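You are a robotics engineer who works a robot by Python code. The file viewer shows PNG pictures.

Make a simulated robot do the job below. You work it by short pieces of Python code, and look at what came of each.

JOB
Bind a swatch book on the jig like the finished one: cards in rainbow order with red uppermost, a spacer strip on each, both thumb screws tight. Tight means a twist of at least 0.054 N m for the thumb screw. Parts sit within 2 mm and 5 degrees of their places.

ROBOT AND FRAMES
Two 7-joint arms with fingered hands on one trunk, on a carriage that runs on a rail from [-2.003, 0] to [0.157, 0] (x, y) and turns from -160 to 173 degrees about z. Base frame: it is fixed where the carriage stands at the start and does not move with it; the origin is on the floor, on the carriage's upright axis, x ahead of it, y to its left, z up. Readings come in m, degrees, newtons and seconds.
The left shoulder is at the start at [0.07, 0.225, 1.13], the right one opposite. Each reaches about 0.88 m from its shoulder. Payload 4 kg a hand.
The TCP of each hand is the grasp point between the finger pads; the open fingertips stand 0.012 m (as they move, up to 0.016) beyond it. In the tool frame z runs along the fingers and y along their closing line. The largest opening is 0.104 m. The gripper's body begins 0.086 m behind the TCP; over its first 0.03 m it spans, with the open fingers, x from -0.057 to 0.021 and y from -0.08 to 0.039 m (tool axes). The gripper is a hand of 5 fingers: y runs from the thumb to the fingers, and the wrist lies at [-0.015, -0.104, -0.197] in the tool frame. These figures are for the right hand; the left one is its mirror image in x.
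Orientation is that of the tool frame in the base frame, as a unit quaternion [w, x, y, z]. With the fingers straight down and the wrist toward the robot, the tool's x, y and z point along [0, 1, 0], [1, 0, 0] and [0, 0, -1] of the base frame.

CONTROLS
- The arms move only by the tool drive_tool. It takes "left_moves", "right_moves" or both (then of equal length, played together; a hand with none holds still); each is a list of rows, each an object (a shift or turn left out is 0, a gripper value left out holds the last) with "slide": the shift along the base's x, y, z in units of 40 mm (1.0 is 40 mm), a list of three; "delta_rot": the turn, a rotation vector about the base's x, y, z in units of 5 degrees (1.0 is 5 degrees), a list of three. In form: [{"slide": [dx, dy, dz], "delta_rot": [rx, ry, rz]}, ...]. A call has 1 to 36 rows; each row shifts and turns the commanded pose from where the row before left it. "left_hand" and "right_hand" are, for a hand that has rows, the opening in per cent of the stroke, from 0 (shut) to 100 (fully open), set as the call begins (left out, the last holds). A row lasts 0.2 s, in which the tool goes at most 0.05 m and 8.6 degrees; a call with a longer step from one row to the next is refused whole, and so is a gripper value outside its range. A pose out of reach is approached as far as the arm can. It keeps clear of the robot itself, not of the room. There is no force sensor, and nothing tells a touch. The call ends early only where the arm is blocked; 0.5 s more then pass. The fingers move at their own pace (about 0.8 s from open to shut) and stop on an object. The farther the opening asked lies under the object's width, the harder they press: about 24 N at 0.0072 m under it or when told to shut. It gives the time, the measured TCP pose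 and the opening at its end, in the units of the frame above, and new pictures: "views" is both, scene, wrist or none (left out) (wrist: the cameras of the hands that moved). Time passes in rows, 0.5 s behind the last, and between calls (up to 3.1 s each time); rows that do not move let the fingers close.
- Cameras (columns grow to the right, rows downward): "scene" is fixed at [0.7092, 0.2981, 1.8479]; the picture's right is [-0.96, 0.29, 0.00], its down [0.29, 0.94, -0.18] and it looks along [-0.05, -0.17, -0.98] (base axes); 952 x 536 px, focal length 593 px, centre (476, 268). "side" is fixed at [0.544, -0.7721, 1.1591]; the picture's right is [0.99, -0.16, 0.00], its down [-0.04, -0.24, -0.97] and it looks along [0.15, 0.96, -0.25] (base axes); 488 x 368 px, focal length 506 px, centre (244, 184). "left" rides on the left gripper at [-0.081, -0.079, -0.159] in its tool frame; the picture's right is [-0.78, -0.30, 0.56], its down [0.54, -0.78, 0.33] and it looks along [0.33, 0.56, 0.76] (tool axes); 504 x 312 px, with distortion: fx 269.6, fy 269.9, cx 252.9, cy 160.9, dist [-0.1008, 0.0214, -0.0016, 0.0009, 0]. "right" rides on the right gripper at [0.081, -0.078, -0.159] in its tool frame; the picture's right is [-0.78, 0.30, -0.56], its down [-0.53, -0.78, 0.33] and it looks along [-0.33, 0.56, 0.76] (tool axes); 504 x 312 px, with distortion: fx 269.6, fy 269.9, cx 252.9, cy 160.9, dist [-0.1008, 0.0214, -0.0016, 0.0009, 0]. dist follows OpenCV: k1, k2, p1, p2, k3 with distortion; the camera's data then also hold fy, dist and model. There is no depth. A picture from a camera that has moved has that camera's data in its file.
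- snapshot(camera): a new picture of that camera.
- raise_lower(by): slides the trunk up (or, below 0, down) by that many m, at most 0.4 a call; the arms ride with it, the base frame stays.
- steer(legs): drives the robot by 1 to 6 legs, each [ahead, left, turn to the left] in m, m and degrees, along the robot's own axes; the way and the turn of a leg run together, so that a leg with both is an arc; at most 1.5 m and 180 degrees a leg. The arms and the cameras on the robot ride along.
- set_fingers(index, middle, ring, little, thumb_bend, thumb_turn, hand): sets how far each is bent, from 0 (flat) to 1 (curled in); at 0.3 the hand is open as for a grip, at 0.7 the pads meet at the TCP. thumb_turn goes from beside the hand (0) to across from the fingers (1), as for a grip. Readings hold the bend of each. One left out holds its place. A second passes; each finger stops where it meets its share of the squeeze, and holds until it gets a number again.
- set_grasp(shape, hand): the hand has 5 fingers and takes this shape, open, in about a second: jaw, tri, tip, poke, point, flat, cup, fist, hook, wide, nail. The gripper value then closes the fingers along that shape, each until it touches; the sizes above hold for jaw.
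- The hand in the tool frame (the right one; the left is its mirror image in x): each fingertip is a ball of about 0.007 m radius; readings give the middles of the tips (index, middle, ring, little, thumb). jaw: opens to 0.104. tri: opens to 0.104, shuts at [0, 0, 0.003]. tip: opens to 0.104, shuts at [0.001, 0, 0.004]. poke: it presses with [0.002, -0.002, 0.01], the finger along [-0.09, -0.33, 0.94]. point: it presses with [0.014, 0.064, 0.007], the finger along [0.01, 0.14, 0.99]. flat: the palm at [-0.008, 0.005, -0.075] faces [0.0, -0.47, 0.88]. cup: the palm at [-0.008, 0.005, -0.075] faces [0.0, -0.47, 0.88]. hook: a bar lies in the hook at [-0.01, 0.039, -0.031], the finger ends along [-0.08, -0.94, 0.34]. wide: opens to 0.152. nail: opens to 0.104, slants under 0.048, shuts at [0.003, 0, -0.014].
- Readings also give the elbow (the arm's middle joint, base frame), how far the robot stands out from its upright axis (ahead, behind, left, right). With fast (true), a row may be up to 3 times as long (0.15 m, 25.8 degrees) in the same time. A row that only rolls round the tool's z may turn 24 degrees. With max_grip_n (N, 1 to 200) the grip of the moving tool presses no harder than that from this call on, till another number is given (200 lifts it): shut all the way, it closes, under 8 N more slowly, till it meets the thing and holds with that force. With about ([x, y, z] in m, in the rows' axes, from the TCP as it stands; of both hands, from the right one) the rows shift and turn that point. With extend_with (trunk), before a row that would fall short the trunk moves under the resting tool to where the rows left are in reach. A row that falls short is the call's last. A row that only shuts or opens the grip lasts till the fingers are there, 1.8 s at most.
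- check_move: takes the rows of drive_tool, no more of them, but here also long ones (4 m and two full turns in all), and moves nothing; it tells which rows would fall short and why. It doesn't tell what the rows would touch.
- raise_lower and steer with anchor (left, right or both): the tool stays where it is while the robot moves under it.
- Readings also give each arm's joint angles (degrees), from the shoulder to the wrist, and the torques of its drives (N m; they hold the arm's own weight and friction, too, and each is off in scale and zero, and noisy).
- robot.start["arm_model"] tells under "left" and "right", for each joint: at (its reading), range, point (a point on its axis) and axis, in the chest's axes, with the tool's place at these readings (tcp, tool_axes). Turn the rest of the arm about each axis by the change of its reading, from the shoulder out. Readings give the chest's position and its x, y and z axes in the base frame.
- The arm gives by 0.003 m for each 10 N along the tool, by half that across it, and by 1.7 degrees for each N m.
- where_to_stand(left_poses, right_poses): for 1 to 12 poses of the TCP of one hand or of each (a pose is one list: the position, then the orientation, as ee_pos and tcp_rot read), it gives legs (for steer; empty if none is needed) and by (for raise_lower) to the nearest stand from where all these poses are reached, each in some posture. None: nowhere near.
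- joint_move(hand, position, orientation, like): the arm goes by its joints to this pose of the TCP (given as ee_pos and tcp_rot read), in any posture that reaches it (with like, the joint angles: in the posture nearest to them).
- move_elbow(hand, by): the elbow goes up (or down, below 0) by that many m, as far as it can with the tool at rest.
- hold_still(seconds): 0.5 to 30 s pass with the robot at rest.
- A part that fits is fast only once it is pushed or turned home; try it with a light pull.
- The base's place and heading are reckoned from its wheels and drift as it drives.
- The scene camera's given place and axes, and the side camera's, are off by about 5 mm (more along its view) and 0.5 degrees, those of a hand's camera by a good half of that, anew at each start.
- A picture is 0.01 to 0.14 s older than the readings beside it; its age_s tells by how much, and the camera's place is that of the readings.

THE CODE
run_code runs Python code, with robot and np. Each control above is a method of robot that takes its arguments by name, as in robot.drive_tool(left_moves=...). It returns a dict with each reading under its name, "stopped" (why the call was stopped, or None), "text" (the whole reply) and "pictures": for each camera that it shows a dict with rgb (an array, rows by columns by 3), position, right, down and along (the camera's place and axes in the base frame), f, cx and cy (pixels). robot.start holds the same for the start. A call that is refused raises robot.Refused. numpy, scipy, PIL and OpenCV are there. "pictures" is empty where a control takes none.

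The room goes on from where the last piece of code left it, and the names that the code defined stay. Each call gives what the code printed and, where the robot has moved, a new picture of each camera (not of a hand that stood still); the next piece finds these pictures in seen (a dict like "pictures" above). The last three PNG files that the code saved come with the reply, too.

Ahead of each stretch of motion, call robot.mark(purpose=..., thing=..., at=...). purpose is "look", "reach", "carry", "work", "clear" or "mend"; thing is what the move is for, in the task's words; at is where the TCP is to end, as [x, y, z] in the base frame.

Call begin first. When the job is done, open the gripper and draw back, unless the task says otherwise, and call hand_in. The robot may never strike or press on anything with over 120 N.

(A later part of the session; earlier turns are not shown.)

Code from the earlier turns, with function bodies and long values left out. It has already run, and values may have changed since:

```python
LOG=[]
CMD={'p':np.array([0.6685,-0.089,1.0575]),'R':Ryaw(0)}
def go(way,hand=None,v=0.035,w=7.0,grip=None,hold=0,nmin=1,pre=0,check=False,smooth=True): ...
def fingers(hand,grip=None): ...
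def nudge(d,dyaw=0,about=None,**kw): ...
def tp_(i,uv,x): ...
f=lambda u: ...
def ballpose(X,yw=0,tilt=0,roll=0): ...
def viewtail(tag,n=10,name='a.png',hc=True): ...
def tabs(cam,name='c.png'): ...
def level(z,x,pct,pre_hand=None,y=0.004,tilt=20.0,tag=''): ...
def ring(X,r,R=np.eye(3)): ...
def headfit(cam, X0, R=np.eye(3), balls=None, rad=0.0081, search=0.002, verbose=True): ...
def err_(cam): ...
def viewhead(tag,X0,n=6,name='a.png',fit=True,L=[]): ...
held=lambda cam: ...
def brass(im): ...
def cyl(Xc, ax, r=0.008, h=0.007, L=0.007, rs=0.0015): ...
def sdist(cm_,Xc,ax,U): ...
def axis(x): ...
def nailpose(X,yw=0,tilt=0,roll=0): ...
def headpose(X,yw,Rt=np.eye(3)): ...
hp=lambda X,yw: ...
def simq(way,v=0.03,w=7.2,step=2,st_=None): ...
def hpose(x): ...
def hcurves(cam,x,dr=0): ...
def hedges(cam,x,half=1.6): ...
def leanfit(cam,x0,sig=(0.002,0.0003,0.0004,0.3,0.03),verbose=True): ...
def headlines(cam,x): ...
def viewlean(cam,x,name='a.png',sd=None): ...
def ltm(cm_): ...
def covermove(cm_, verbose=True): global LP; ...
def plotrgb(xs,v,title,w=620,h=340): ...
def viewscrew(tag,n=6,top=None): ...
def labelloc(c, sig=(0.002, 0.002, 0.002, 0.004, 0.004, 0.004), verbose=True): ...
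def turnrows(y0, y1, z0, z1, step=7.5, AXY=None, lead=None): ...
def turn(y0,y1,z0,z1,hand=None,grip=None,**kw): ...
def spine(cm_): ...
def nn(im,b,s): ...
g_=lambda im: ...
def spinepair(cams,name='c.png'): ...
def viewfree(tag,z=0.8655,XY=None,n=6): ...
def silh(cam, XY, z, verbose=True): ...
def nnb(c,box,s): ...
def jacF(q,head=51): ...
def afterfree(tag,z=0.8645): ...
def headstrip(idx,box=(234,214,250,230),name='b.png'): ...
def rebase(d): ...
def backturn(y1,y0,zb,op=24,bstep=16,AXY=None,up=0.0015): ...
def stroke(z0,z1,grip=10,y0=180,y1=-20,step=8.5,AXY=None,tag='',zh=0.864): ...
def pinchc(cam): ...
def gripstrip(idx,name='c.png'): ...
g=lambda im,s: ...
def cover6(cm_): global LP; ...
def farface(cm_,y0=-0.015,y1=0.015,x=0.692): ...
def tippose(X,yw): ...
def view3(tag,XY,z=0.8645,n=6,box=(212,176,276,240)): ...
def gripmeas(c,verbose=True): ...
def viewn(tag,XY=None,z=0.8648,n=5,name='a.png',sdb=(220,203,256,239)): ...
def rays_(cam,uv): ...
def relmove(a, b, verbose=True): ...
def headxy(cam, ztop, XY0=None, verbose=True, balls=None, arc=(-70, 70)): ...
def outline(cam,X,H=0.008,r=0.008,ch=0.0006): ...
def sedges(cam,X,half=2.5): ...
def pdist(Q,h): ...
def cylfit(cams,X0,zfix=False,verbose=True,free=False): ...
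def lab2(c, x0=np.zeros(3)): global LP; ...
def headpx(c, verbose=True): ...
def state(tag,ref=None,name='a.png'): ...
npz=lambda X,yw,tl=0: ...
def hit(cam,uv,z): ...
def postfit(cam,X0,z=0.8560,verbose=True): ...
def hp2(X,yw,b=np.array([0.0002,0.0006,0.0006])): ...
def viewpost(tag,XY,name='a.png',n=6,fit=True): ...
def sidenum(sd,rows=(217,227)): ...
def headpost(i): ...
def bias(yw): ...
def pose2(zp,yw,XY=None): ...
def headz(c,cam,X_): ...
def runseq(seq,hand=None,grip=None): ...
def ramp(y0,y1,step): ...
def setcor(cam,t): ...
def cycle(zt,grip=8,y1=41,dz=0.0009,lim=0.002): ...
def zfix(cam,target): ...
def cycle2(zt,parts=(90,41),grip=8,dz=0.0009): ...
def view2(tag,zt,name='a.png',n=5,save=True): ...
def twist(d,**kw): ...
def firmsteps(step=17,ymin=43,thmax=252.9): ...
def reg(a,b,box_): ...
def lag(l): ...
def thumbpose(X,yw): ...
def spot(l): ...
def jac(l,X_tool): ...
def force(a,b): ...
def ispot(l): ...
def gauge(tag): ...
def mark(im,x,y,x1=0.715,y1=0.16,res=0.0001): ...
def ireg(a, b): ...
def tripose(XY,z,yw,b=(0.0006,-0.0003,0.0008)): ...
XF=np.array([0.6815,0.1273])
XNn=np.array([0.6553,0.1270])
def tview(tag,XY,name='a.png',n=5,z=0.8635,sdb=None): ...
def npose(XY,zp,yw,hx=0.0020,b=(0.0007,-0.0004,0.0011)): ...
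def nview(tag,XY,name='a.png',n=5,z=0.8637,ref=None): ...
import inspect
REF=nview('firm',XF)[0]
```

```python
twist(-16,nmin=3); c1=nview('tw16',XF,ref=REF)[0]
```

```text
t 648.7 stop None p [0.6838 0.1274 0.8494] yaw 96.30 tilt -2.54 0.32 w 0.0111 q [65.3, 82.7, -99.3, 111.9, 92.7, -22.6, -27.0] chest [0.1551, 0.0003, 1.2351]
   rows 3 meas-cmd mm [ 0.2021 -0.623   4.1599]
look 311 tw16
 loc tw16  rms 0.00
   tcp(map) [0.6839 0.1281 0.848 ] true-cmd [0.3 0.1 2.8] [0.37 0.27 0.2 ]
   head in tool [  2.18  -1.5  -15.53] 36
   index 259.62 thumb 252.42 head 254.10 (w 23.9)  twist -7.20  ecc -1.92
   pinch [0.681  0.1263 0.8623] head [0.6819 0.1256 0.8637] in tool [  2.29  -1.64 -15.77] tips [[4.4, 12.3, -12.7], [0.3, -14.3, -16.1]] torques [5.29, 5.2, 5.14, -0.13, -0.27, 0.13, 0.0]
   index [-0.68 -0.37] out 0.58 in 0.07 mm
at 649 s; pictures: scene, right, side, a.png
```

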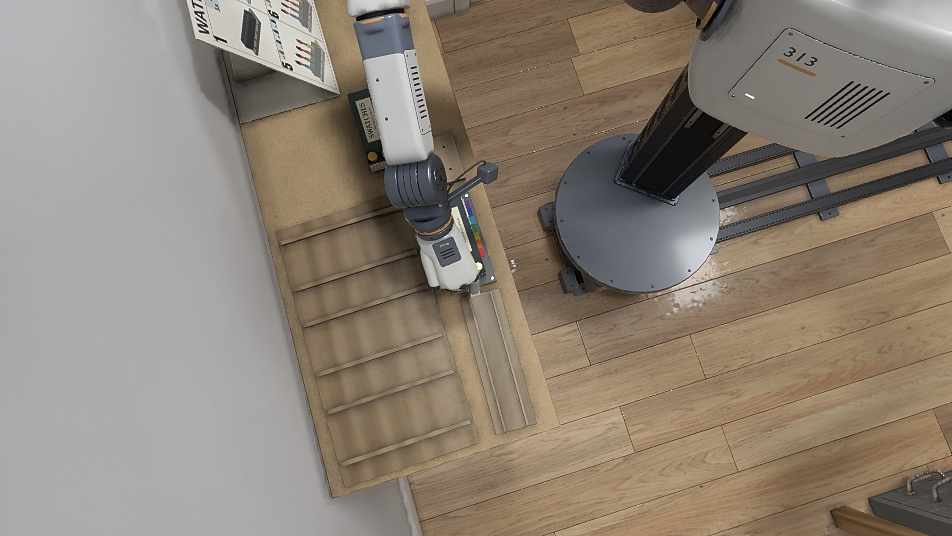

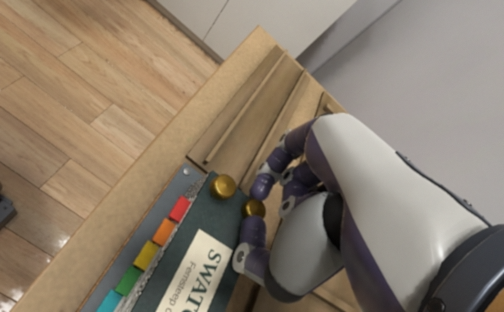

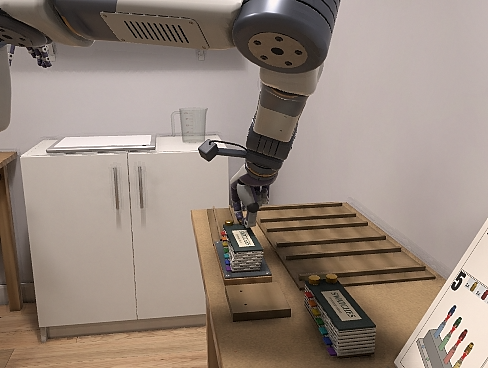

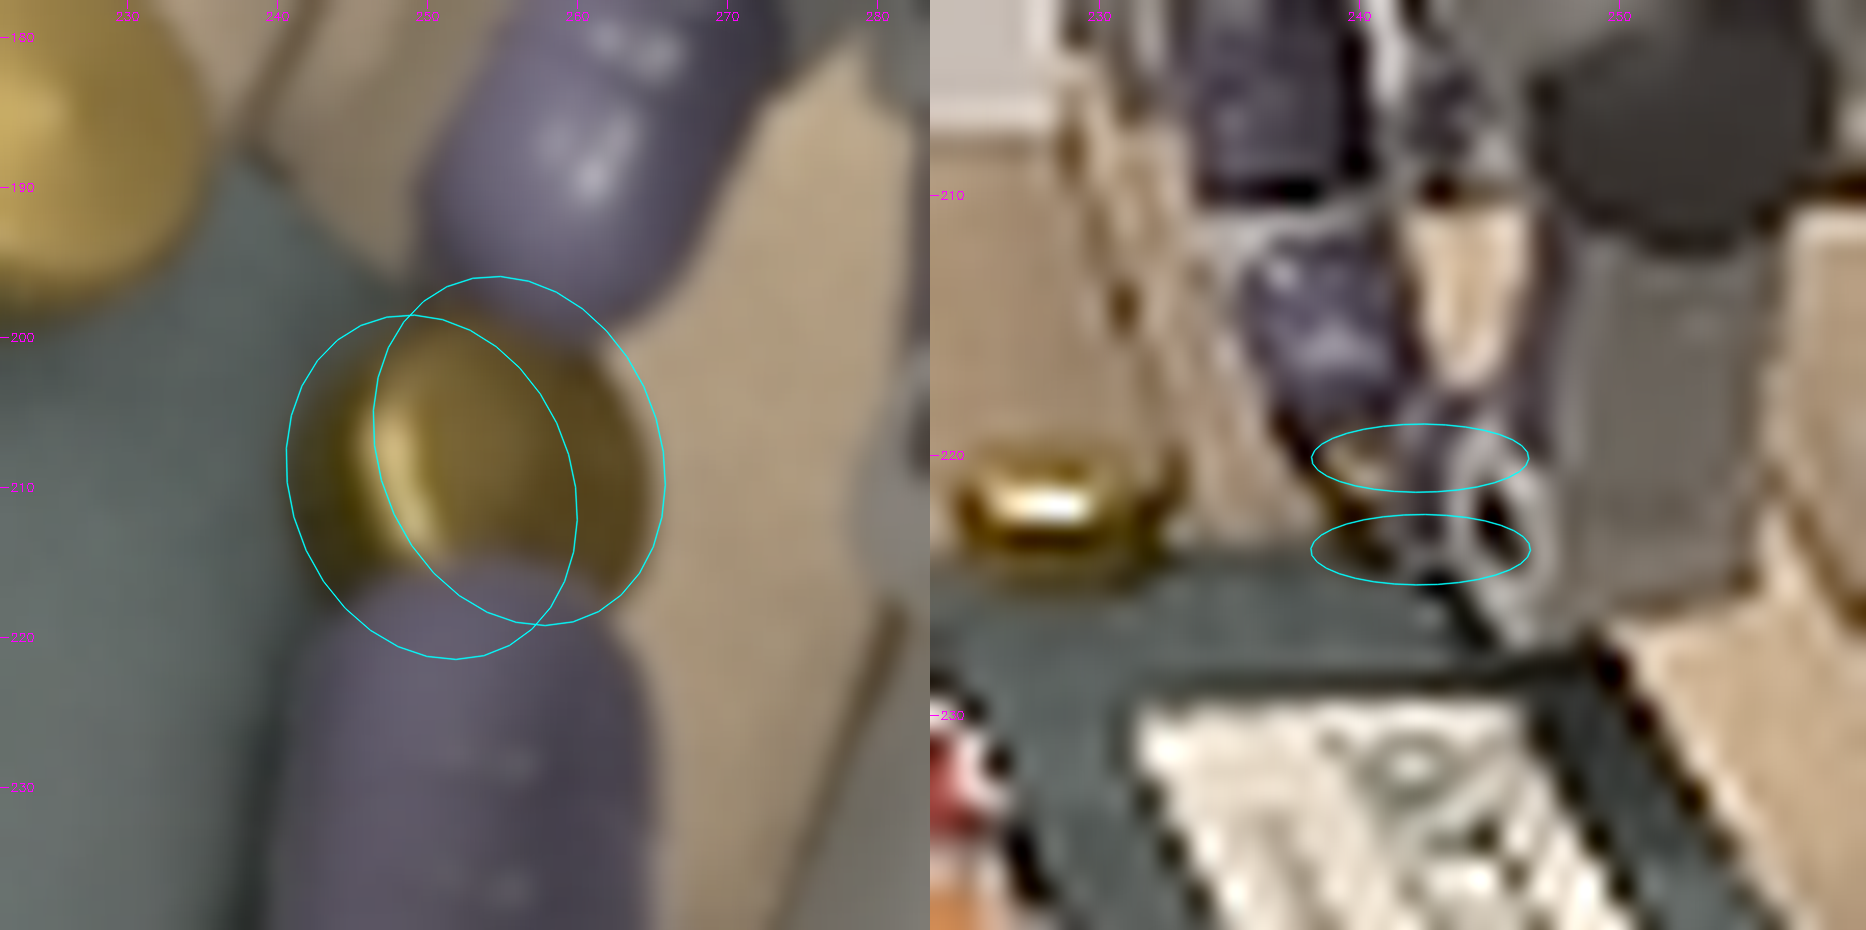

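```python
twist(-6,nmin=2); c2=nview('tw22',XF,ref=REF)[0]
```

```text
t 649.5 stop None p [0.684  0.127  0.8493] yaw 90.22 tilt -2.29 0.34 w 0.011 q [64.9, 83.3, -99.5, 114.2, 78.0, -21.2, -8.4] chest [0.1552, 0.0004, 1.2351]
   rows 2 meas-cmd mm [ 0.2076 -0.7083  4.0599]
look 312 tw22
 loc tw22  rms 0.00
   tcp(map) [0.684  0.1276 0.8483] true-cmd [ 0.2 -0.1  3.1] [0.2  0.22 0.17]
   head in tool [  2.14  -1.22 -15.51] 37
   index 259.60 thumb 253.60 head 254.32 (w 23.8)  twist -6.00  ecc -2.28
   pinch [0.681  0.1262 0.8626] head [0.682  0.1259 0.8637] in tool [  2.11  -1.16 -15.43] tips [[4.4, 11.9, -13.8], [0.1, -13.5, -16.8]] torques [5.13, 4.91, 5.64, -0.13, -0.16, -0.18, -0.04]
   index [-0.77 -0.23] out 0.61 in 0.21 mm
at 649 s; pictures: scene, right, side, a.png
```

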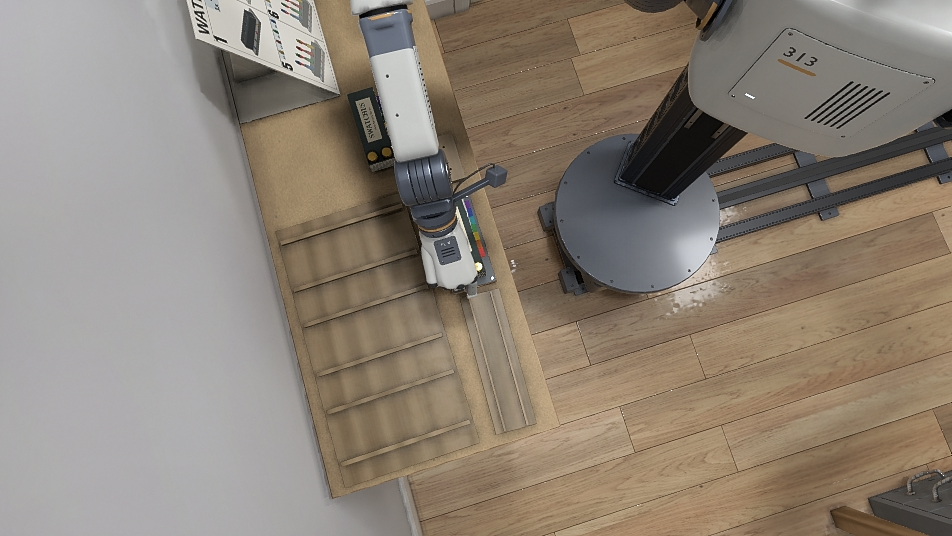

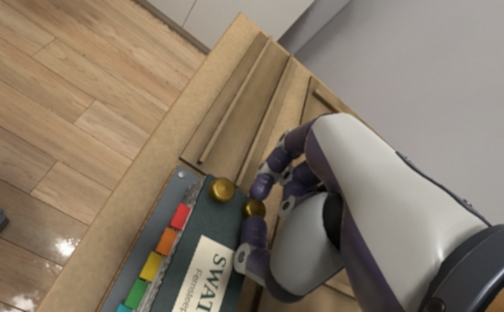

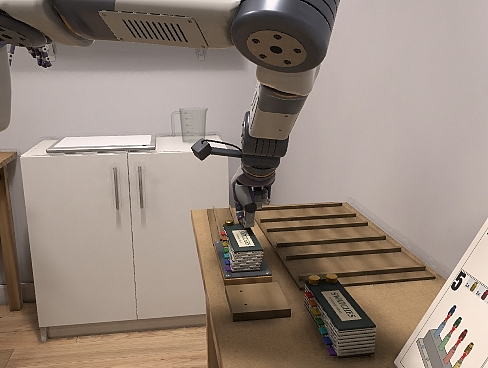

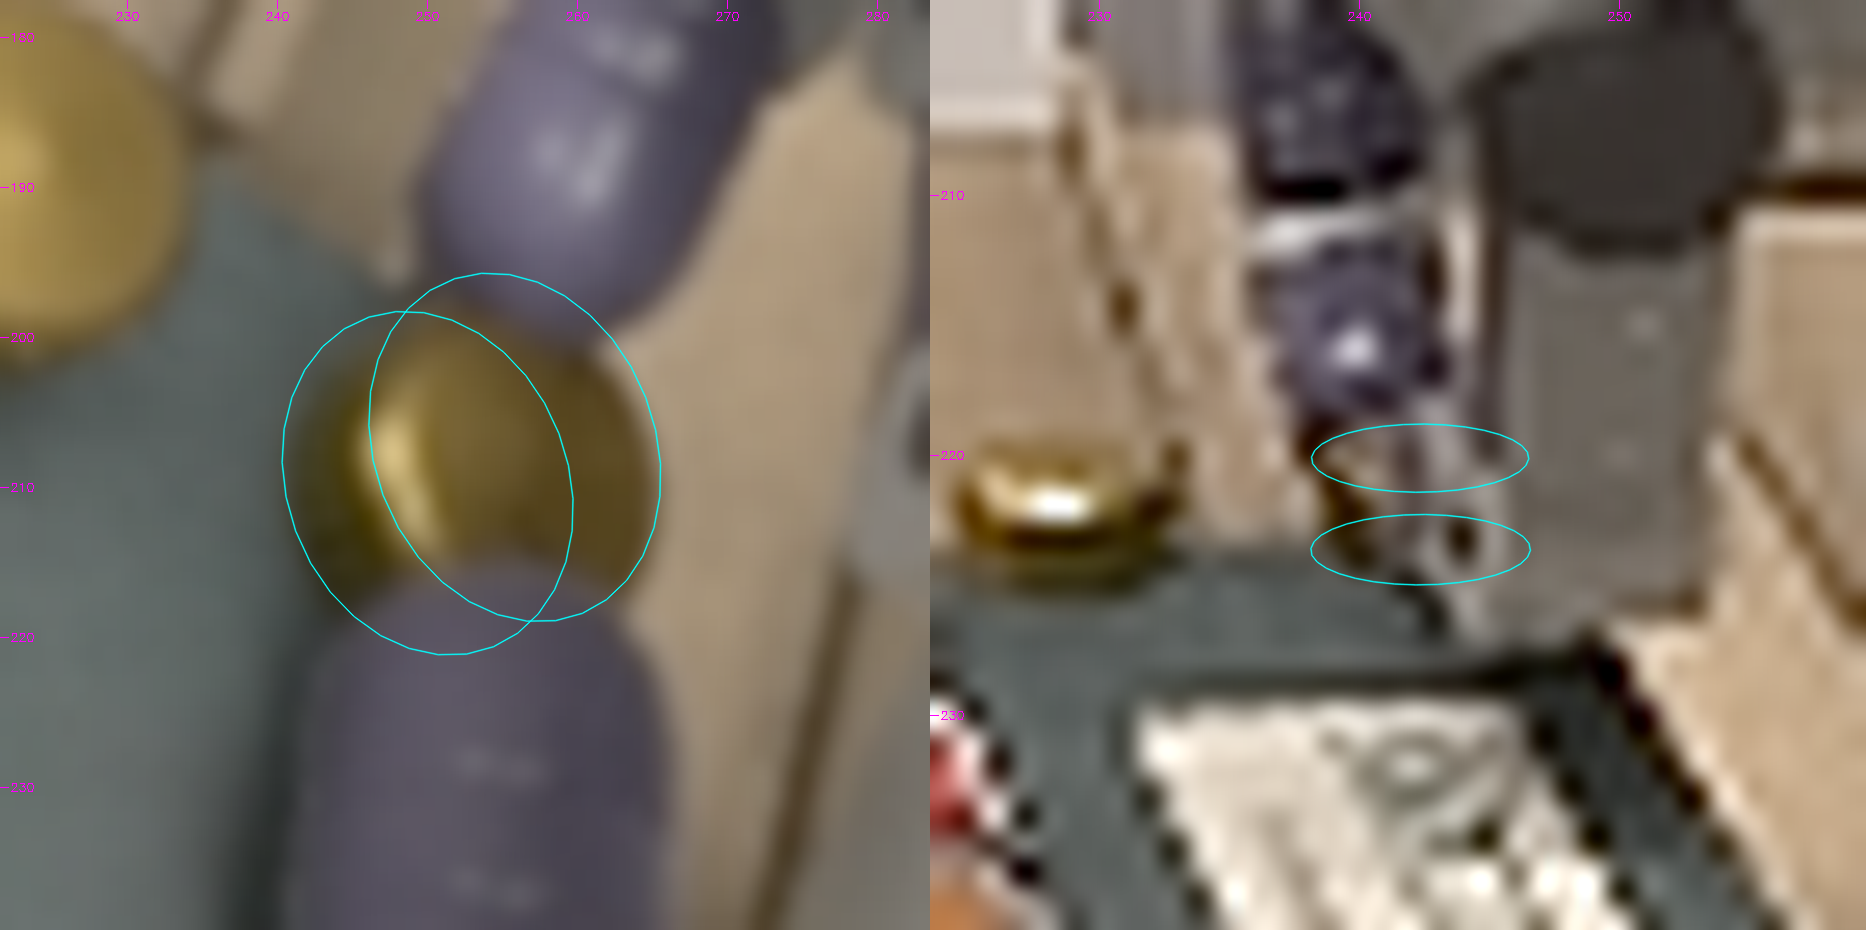

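```python
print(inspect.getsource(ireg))
for i in range(225,len(LOG)):
    c=LOG[i]
    try:
        r=c['r']; w=r.get('right_opening',None)
        ks=[k for k in r.keys()]
        tips=np.round(1000*np.array(r['right_fingertips']),1)[[0,4]].tolist()
        gm=gripmeas(c,verbose=False)
        print(i,c.get('tag'),'i %.2f t %.2f h %.2f twist %.2f ecc %.2f'%(gm[0],gm[1],gm[2],gm[1]-gm[0],gm[2]-(gm[0]+gm[1])/2),tips)
    except Exception as e:
        print(i,'err',e)
print(ks)
```

```text
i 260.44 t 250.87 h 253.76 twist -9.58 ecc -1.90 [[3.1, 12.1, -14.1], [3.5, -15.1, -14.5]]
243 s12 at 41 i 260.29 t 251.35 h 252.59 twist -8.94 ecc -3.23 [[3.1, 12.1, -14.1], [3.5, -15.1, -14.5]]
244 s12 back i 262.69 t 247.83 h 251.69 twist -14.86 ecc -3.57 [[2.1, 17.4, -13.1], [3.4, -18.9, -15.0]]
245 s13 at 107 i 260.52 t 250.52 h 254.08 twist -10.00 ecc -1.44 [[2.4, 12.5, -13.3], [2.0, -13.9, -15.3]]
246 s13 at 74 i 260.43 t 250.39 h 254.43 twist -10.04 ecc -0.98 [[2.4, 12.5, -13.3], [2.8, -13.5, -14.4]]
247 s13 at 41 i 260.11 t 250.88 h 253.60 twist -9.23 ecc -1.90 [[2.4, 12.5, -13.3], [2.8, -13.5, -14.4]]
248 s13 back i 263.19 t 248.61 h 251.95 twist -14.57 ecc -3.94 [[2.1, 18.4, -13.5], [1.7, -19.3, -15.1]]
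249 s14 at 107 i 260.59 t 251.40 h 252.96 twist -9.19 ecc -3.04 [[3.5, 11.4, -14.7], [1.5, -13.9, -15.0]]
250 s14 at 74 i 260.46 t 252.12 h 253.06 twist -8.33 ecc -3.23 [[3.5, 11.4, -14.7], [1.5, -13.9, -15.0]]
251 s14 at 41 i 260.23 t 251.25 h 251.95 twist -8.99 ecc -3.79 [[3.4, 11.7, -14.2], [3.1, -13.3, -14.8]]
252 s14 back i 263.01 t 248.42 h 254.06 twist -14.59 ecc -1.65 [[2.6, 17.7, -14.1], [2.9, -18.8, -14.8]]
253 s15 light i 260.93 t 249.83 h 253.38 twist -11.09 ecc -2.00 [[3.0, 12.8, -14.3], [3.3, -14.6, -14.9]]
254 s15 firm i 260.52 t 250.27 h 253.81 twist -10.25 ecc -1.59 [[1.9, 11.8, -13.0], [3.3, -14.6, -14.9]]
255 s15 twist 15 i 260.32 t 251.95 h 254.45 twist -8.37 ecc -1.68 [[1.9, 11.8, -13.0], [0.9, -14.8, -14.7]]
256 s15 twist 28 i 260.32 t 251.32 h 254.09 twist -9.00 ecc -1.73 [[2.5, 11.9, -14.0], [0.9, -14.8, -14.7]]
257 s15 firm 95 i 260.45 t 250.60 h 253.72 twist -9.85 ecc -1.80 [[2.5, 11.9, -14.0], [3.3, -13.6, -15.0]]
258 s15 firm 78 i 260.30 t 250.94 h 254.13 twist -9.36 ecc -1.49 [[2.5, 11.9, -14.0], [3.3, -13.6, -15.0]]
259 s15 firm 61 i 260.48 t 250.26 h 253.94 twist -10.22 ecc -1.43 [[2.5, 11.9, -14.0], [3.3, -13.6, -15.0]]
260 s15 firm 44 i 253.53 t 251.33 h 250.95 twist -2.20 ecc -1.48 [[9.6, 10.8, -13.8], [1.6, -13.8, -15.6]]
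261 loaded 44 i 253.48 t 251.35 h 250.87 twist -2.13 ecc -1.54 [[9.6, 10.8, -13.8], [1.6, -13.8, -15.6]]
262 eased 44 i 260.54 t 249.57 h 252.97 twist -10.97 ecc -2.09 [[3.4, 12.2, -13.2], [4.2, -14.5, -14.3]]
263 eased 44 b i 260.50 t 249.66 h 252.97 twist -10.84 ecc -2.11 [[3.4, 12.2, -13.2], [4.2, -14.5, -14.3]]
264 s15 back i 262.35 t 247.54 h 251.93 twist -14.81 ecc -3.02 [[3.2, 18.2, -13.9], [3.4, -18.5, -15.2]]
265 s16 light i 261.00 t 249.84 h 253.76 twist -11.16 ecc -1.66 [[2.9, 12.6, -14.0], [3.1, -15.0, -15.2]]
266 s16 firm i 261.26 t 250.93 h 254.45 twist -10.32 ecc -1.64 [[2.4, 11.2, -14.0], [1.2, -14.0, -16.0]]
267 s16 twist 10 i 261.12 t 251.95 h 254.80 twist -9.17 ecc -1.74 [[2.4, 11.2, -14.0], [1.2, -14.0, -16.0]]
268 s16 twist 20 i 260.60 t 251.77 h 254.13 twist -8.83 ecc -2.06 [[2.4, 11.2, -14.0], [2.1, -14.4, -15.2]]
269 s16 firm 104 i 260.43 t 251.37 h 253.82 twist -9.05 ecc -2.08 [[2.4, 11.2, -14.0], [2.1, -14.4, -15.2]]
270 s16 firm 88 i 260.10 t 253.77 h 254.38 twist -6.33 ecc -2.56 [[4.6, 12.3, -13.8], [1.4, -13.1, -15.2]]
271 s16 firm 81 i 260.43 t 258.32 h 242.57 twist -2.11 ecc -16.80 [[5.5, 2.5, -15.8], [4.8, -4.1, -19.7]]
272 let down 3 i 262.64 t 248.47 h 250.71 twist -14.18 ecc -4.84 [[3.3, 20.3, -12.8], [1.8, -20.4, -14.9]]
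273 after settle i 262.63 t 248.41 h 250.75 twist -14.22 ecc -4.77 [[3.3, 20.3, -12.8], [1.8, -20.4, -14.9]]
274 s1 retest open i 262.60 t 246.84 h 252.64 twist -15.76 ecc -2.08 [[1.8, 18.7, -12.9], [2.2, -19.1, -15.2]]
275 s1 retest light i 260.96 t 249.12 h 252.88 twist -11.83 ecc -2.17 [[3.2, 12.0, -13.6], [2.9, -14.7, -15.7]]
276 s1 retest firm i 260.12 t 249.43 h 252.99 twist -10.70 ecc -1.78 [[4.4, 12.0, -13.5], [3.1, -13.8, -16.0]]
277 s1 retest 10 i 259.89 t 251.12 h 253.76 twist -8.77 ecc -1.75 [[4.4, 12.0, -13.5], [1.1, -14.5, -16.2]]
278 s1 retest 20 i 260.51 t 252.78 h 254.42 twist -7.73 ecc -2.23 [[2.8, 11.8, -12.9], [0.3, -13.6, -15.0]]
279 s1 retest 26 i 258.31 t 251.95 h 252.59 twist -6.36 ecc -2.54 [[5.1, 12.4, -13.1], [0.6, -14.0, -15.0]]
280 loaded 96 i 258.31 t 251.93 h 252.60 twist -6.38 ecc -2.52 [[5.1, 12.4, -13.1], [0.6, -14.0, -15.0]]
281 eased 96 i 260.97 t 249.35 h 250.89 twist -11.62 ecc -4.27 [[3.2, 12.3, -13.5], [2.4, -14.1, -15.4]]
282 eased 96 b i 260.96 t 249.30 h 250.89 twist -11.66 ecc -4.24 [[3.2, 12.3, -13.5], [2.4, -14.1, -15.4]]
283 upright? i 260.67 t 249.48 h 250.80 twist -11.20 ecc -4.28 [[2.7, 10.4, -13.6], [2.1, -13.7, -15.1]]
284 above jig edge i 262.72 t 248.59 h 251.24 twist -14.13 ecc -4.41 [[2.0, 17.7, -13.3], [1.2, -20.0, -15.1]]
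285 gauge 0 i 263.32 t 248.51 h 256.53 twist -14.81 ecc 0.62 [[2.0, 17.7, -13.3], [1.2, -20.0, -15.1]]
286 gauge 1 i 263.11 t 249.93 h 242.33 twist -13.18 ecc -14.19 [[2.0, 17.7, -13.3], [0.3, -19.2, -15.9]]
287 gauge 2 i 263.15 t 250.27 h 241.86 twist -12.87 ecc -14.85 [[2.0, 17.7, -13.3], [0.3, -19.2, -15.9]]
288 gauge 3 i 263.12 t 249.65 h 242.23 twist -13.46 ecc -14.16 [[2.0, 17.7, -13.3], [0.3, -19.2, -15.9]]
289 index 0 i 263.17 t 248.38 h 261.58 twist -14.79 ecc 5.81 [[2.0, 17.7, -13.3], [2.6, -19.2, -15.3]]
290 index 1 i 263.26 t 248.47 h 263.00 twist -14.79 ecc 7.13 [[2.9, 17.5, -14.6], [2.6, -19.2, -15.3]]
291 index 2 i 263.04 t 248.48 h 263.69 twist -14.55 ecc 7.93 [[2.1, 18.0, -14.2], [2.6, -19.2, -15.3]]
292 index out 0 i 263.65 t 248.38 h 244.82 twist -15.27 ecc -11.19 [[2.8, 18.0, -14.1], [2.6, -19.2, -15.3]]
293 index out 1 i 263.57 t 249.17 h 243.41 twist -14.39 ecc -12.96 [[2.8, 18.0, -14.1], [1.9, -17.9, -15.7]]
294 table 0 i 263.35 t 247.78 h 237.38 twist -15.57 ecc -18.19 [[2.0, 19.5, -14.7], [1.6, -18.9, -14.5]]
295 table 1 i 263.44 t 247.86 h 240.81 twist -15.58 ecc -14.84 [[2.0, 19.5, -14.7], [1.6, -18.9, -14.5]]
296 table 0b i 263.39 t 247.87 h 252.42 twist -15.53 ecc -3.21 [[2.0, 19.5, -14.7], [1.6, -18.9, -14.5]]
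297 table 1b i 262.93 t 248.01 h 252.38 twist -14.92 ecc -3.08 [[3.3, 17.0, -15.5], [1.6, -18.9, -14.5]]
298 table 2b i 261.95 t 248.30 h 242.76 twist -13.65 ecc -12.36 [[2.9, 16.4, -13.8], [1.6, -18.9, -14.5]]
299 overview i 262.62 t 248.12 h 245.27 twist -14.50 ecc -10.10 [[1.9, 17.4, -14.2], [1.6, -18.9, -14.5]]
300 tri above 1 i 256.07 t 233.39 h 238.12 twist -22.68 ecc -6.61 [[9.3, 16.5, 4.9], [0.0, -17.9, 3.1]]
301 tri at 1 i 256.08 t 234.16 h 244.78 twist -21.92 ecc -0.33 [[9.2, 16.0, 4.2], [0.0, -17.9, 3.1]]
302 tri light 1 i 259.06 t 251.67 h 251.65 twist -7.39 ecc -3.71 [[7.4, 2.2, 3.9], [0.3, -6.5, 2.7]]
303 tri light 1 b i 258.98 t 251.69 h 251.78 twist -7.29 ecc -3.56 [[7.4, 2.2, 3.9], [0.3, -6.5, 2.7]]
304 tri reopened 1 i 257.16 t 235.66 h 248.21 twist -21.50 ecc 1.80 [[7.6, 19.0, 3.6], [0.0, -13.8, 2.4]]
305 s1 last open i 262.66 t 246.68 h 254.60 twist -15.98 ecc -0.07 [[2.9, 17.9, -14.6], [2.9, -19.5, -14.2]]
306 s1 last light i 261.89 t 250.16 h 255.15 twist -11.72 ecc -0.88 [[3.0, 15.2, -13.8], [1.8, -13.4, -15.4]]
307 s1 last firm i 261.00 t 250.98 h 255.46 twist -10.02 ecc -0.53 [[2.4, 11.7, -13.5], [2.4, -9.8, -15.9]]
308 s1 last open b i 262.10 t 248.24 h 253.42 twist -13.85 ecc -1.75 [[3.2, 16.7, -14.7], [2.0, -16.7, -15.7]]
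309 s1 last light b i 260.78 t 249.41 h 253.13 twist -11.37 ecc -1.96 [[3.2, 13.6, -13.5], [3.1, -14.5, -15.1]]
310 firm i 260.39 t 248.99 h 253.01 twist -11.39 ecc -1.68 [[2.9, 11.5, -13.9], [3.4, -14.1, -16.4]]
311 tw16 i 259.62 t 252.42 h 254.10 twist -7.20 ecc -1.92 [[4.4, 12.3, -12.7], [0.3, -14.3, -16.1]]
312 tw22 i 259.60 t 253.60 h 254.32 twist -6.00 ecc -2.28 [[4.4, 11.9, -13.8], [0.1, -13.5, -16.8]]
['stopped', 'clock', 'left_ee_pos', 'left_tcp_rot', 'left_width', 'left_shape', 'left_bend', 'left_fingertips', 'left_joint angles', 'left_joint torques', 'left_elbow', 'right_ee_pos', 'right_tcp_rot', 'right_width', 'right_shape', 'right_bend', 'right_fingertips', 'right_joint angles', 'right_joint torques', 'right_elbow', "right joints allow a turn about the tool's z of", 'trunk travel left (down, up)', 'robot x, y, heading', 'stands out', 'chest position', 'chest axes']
at 649 s; pictures: none, as the robot has not moved
```

```python
robot.mark(purpose='clear',thing='thumb screw',at=[float(v) for v in CMD['p']+[0,0,0.003]])
pc=CMD['p']+CMD['R']@np.array([0.0031,-0.0012,-0.0143])
nudge([0,0,0.003],dyaw=6,about=(pc[0],pc[1]),hand=21,nmin=2,hold=1)
c3=nview('s1 released',XF)[0]
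```

```text
t 650.6 stop None p [0.6852 0.1263 0.8497] yaw 95.61 tilt -1.97 0.36 w 0.0219 q [65.2, 82.8, -99.1, 112.3, 90.6, -22.9, -24.5] chest [0.1557, 0.0015, 1.2349]
   rows 3 meas-cmd mm [ 1.6021 -1.723   1.4599]
look 313 s1 released
 loc s1 released  rms 0.00
   tcp(map) [0.6846 0.127  0.849 ] true-cmd [ 1.  -1.   0.7] [-0.    0.25 -0.23]
   head in tool [  2.75   0.95 -15.43] 53
   index 261.74 thumb 249.41 head 254.41 (w 24.6)  twist -12.33  ecc -1.17
   pinch [0.6817 0.1253 0.8632] head [0.6822 0.1276 0.8637] in tool [  2.37   1.36 -14.69] tips [[2.8, 17.6, -14.8], [1.6, -19.1, -15.0]] torques [6.53, 4.89, 7.85, 1.26, 0.1, 0.6, 0.09]
at 651 s; pictures: scene, right, side, a.png
```

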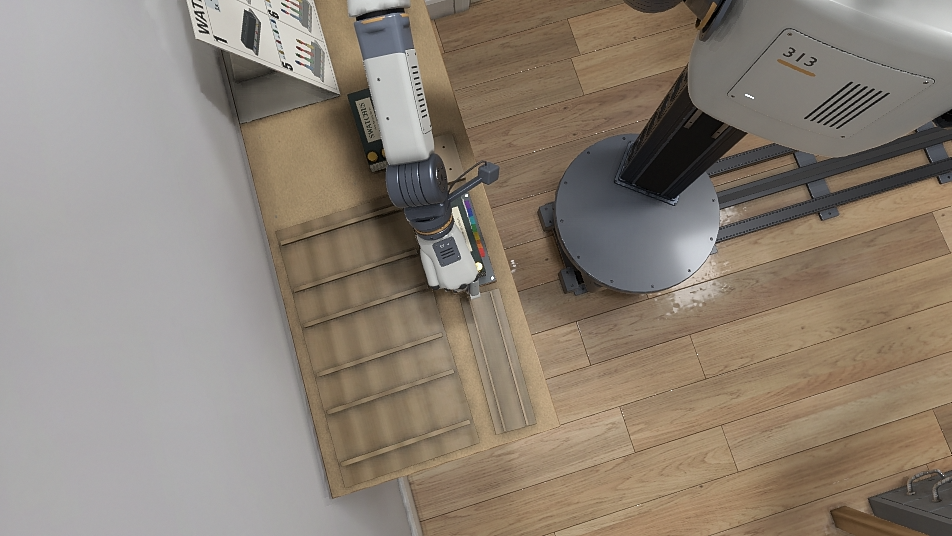

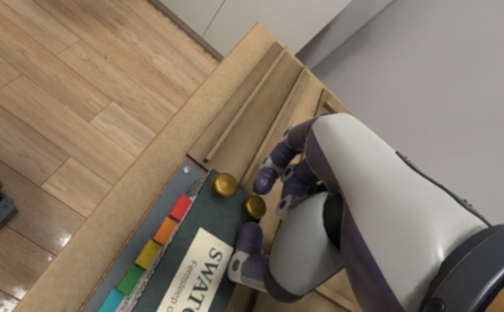

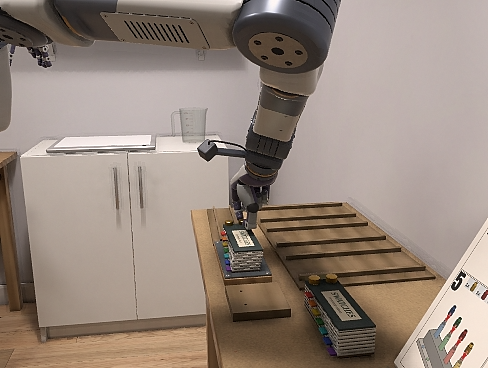

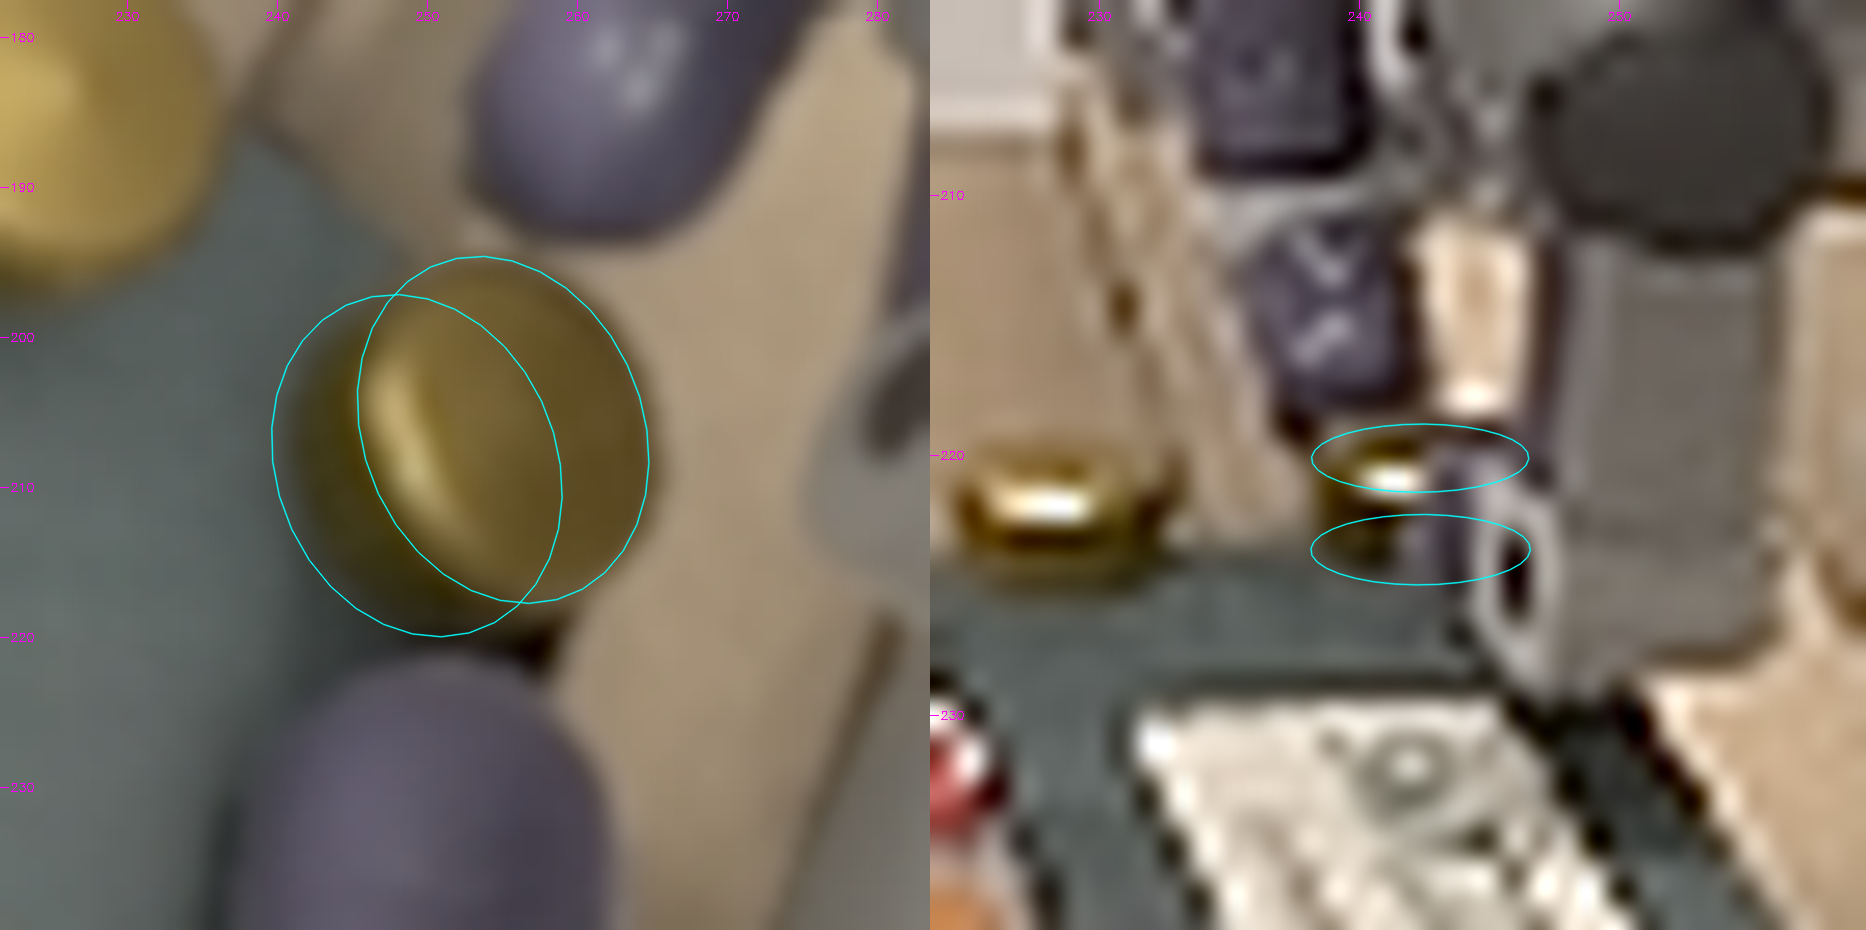

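```python
p0=CMD['p'].copy(); R0_=CMD['R'].copy()
pa,Ra=npose((0.678,0.1272),0.875,101); pb,Rb=npose((0.658,0.1270),0.875,114); pe,Re=npose(XNn,0.8640,117)
robot.mark(purpose='reach',thing='second thumb screw',at=[float(v) for v in pe])
go([(pa,Ra),(pb,Rb),(pe,Re)],v=0.012,w=6,hold=1)
c4=nview('s2 last open',XNn)[0]
```

```text
t 652.0 stop None p [0.6579 0.1282 0.8492] yaw 116.96 tilt -2.17 0.19 w 0.0217 q [63.3, 79.9, -95.4, 109.1, 112.2, -33.6, -59.6] chest [0.1561, 0.0016, 1.2349]
   rows 6 meas-cmd mm [ 2.1529 -1.3541  0.5599]
look 314 s2 last open
 loc s2 last open j_ln rms 0.06
   tcp(map) [0.6574 0.1282 0.8486] true-cmd [ 1.7 -1.4 -0.1] [0.08 0.18 0.02]
   head in tool [  2.61   0.39 -15.45] 51
   index 262.21 thumb 248.89 head 253.58 (w 24.2)  twist -13.32  ecc -1.96
   pinch [0.6554 0.1255 0.8628] head [0.6553 0.1271 0.8637] in tool [  2.44   0.57 -15.12] tips [[2.8, 17.6, -14.8], [1.4, -19.6, -15.0]] torques [6.73, 4.79, 8.7, 0.75, 0.46, 0.34, 0.08]
at 652 s; pictures: scene, right, side, a.png
```

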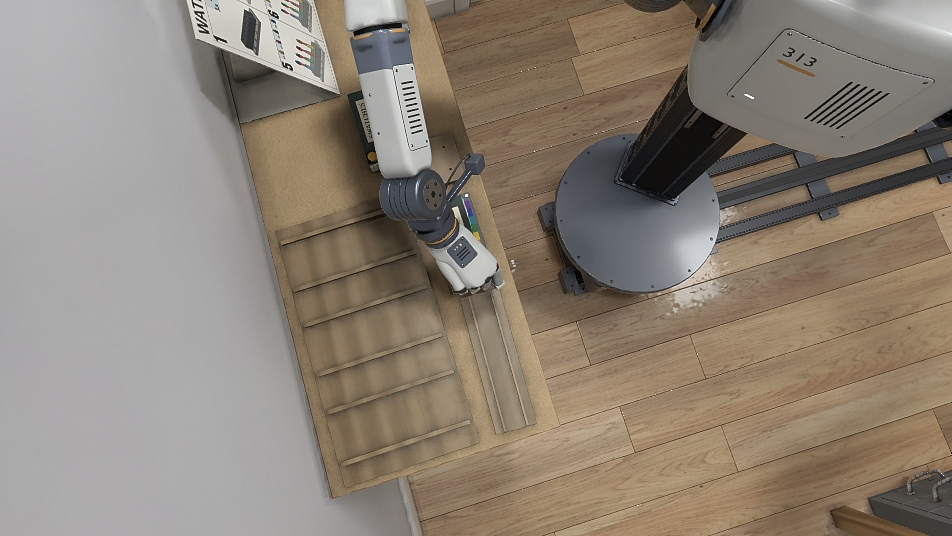

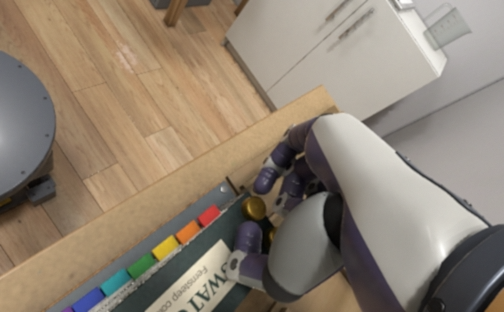

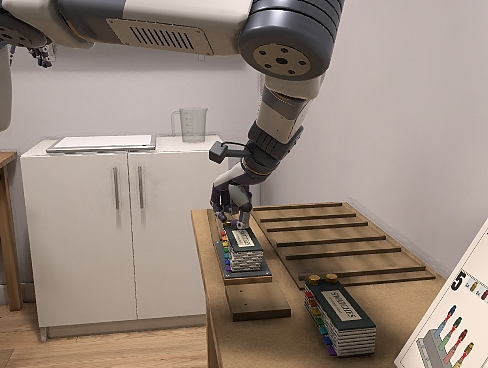

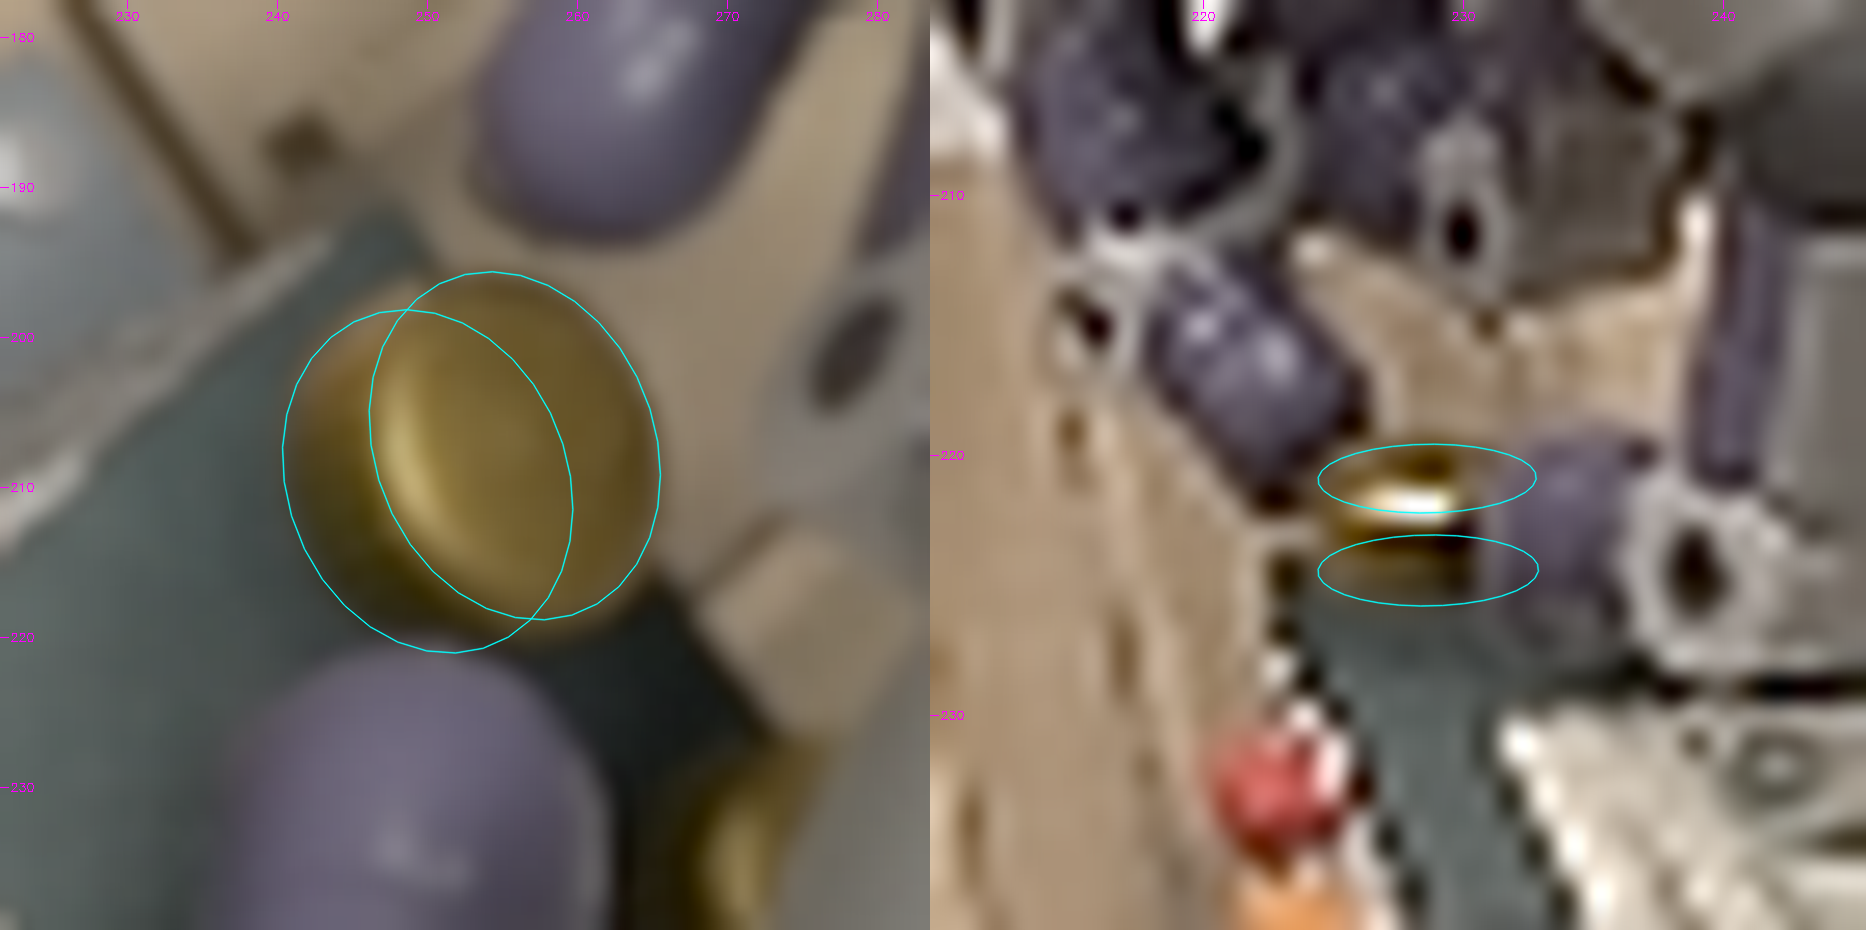

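```python
robot.mark(purpose='work',thing='second thumb screw',at=[float(v) for v in CMD['p']+[-0.0008,0.0012,0.0008]])
nudge([-0.0008,0.0012,0.0008],nmin=1); fingers(0,8); c5=nview('s2 last light',XNn)[0]
```

```text
t 652.6 stop None p [0.6563 0.1296 0.8497] yaw 116.85 tilt -2.17 0.19 w 0.0217 q [63.5, 79.8, -95.4, 109.4, 111.6, -33.7, -58.7] chest [0.1559, 0.0015, 1.2349]
   rows 1 meas-cmd mm [ 1.3529 -1.1541  0.2599]
t 653.9 stop None p [0.6561 0.1298 0.8502] yaw 116.85 tilt -2.17 0.19 w 0.0117 q [63.6, 79.8, -95.4, 109.4, 111.6, -33.7, -58.6] chest [0.1558, 0.0014, 1.235]
   tips [[0.0035, 0.0122, -0.0133], [-0.0089, -0.0045, -0.0529], [-0.0251, -0.0069, -0.0597], [-0.0362, -0.0083, -0.0671], [0.0035, -0.0152, -0.0157]] [0.74, 0.97, 0.98, 1.0, 0.5, 1.0]
look 315 s2 last light
 loc s2 last light j_ln rms 0.05
   tcp(map) [0.6562 0.1296 0.8505] true-cmd [ 1.3 -1.1  1. ] [ 0.06  0.21 -0.09]
   head in tool [  2.66  -2.38 -15.55] 38
   index 260.91 thumb 250.46 head 252.06 (w 22.9)  twist -10.46  ecc -3.63
   pinch [0.6541 0.127  0.8647] head [0.6557 0.1275 0.8637] in tool [  1.52  -1.2  -13.3 ] tips [[3.5, 12.2, -13.3], [3.5, -15.2, -15.7]] torques [7.67, 5.71, 7.71, 0.68, 0.27, 0.18, 0.08]
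at 654 s; pictures: scene, right, side, a.png
```

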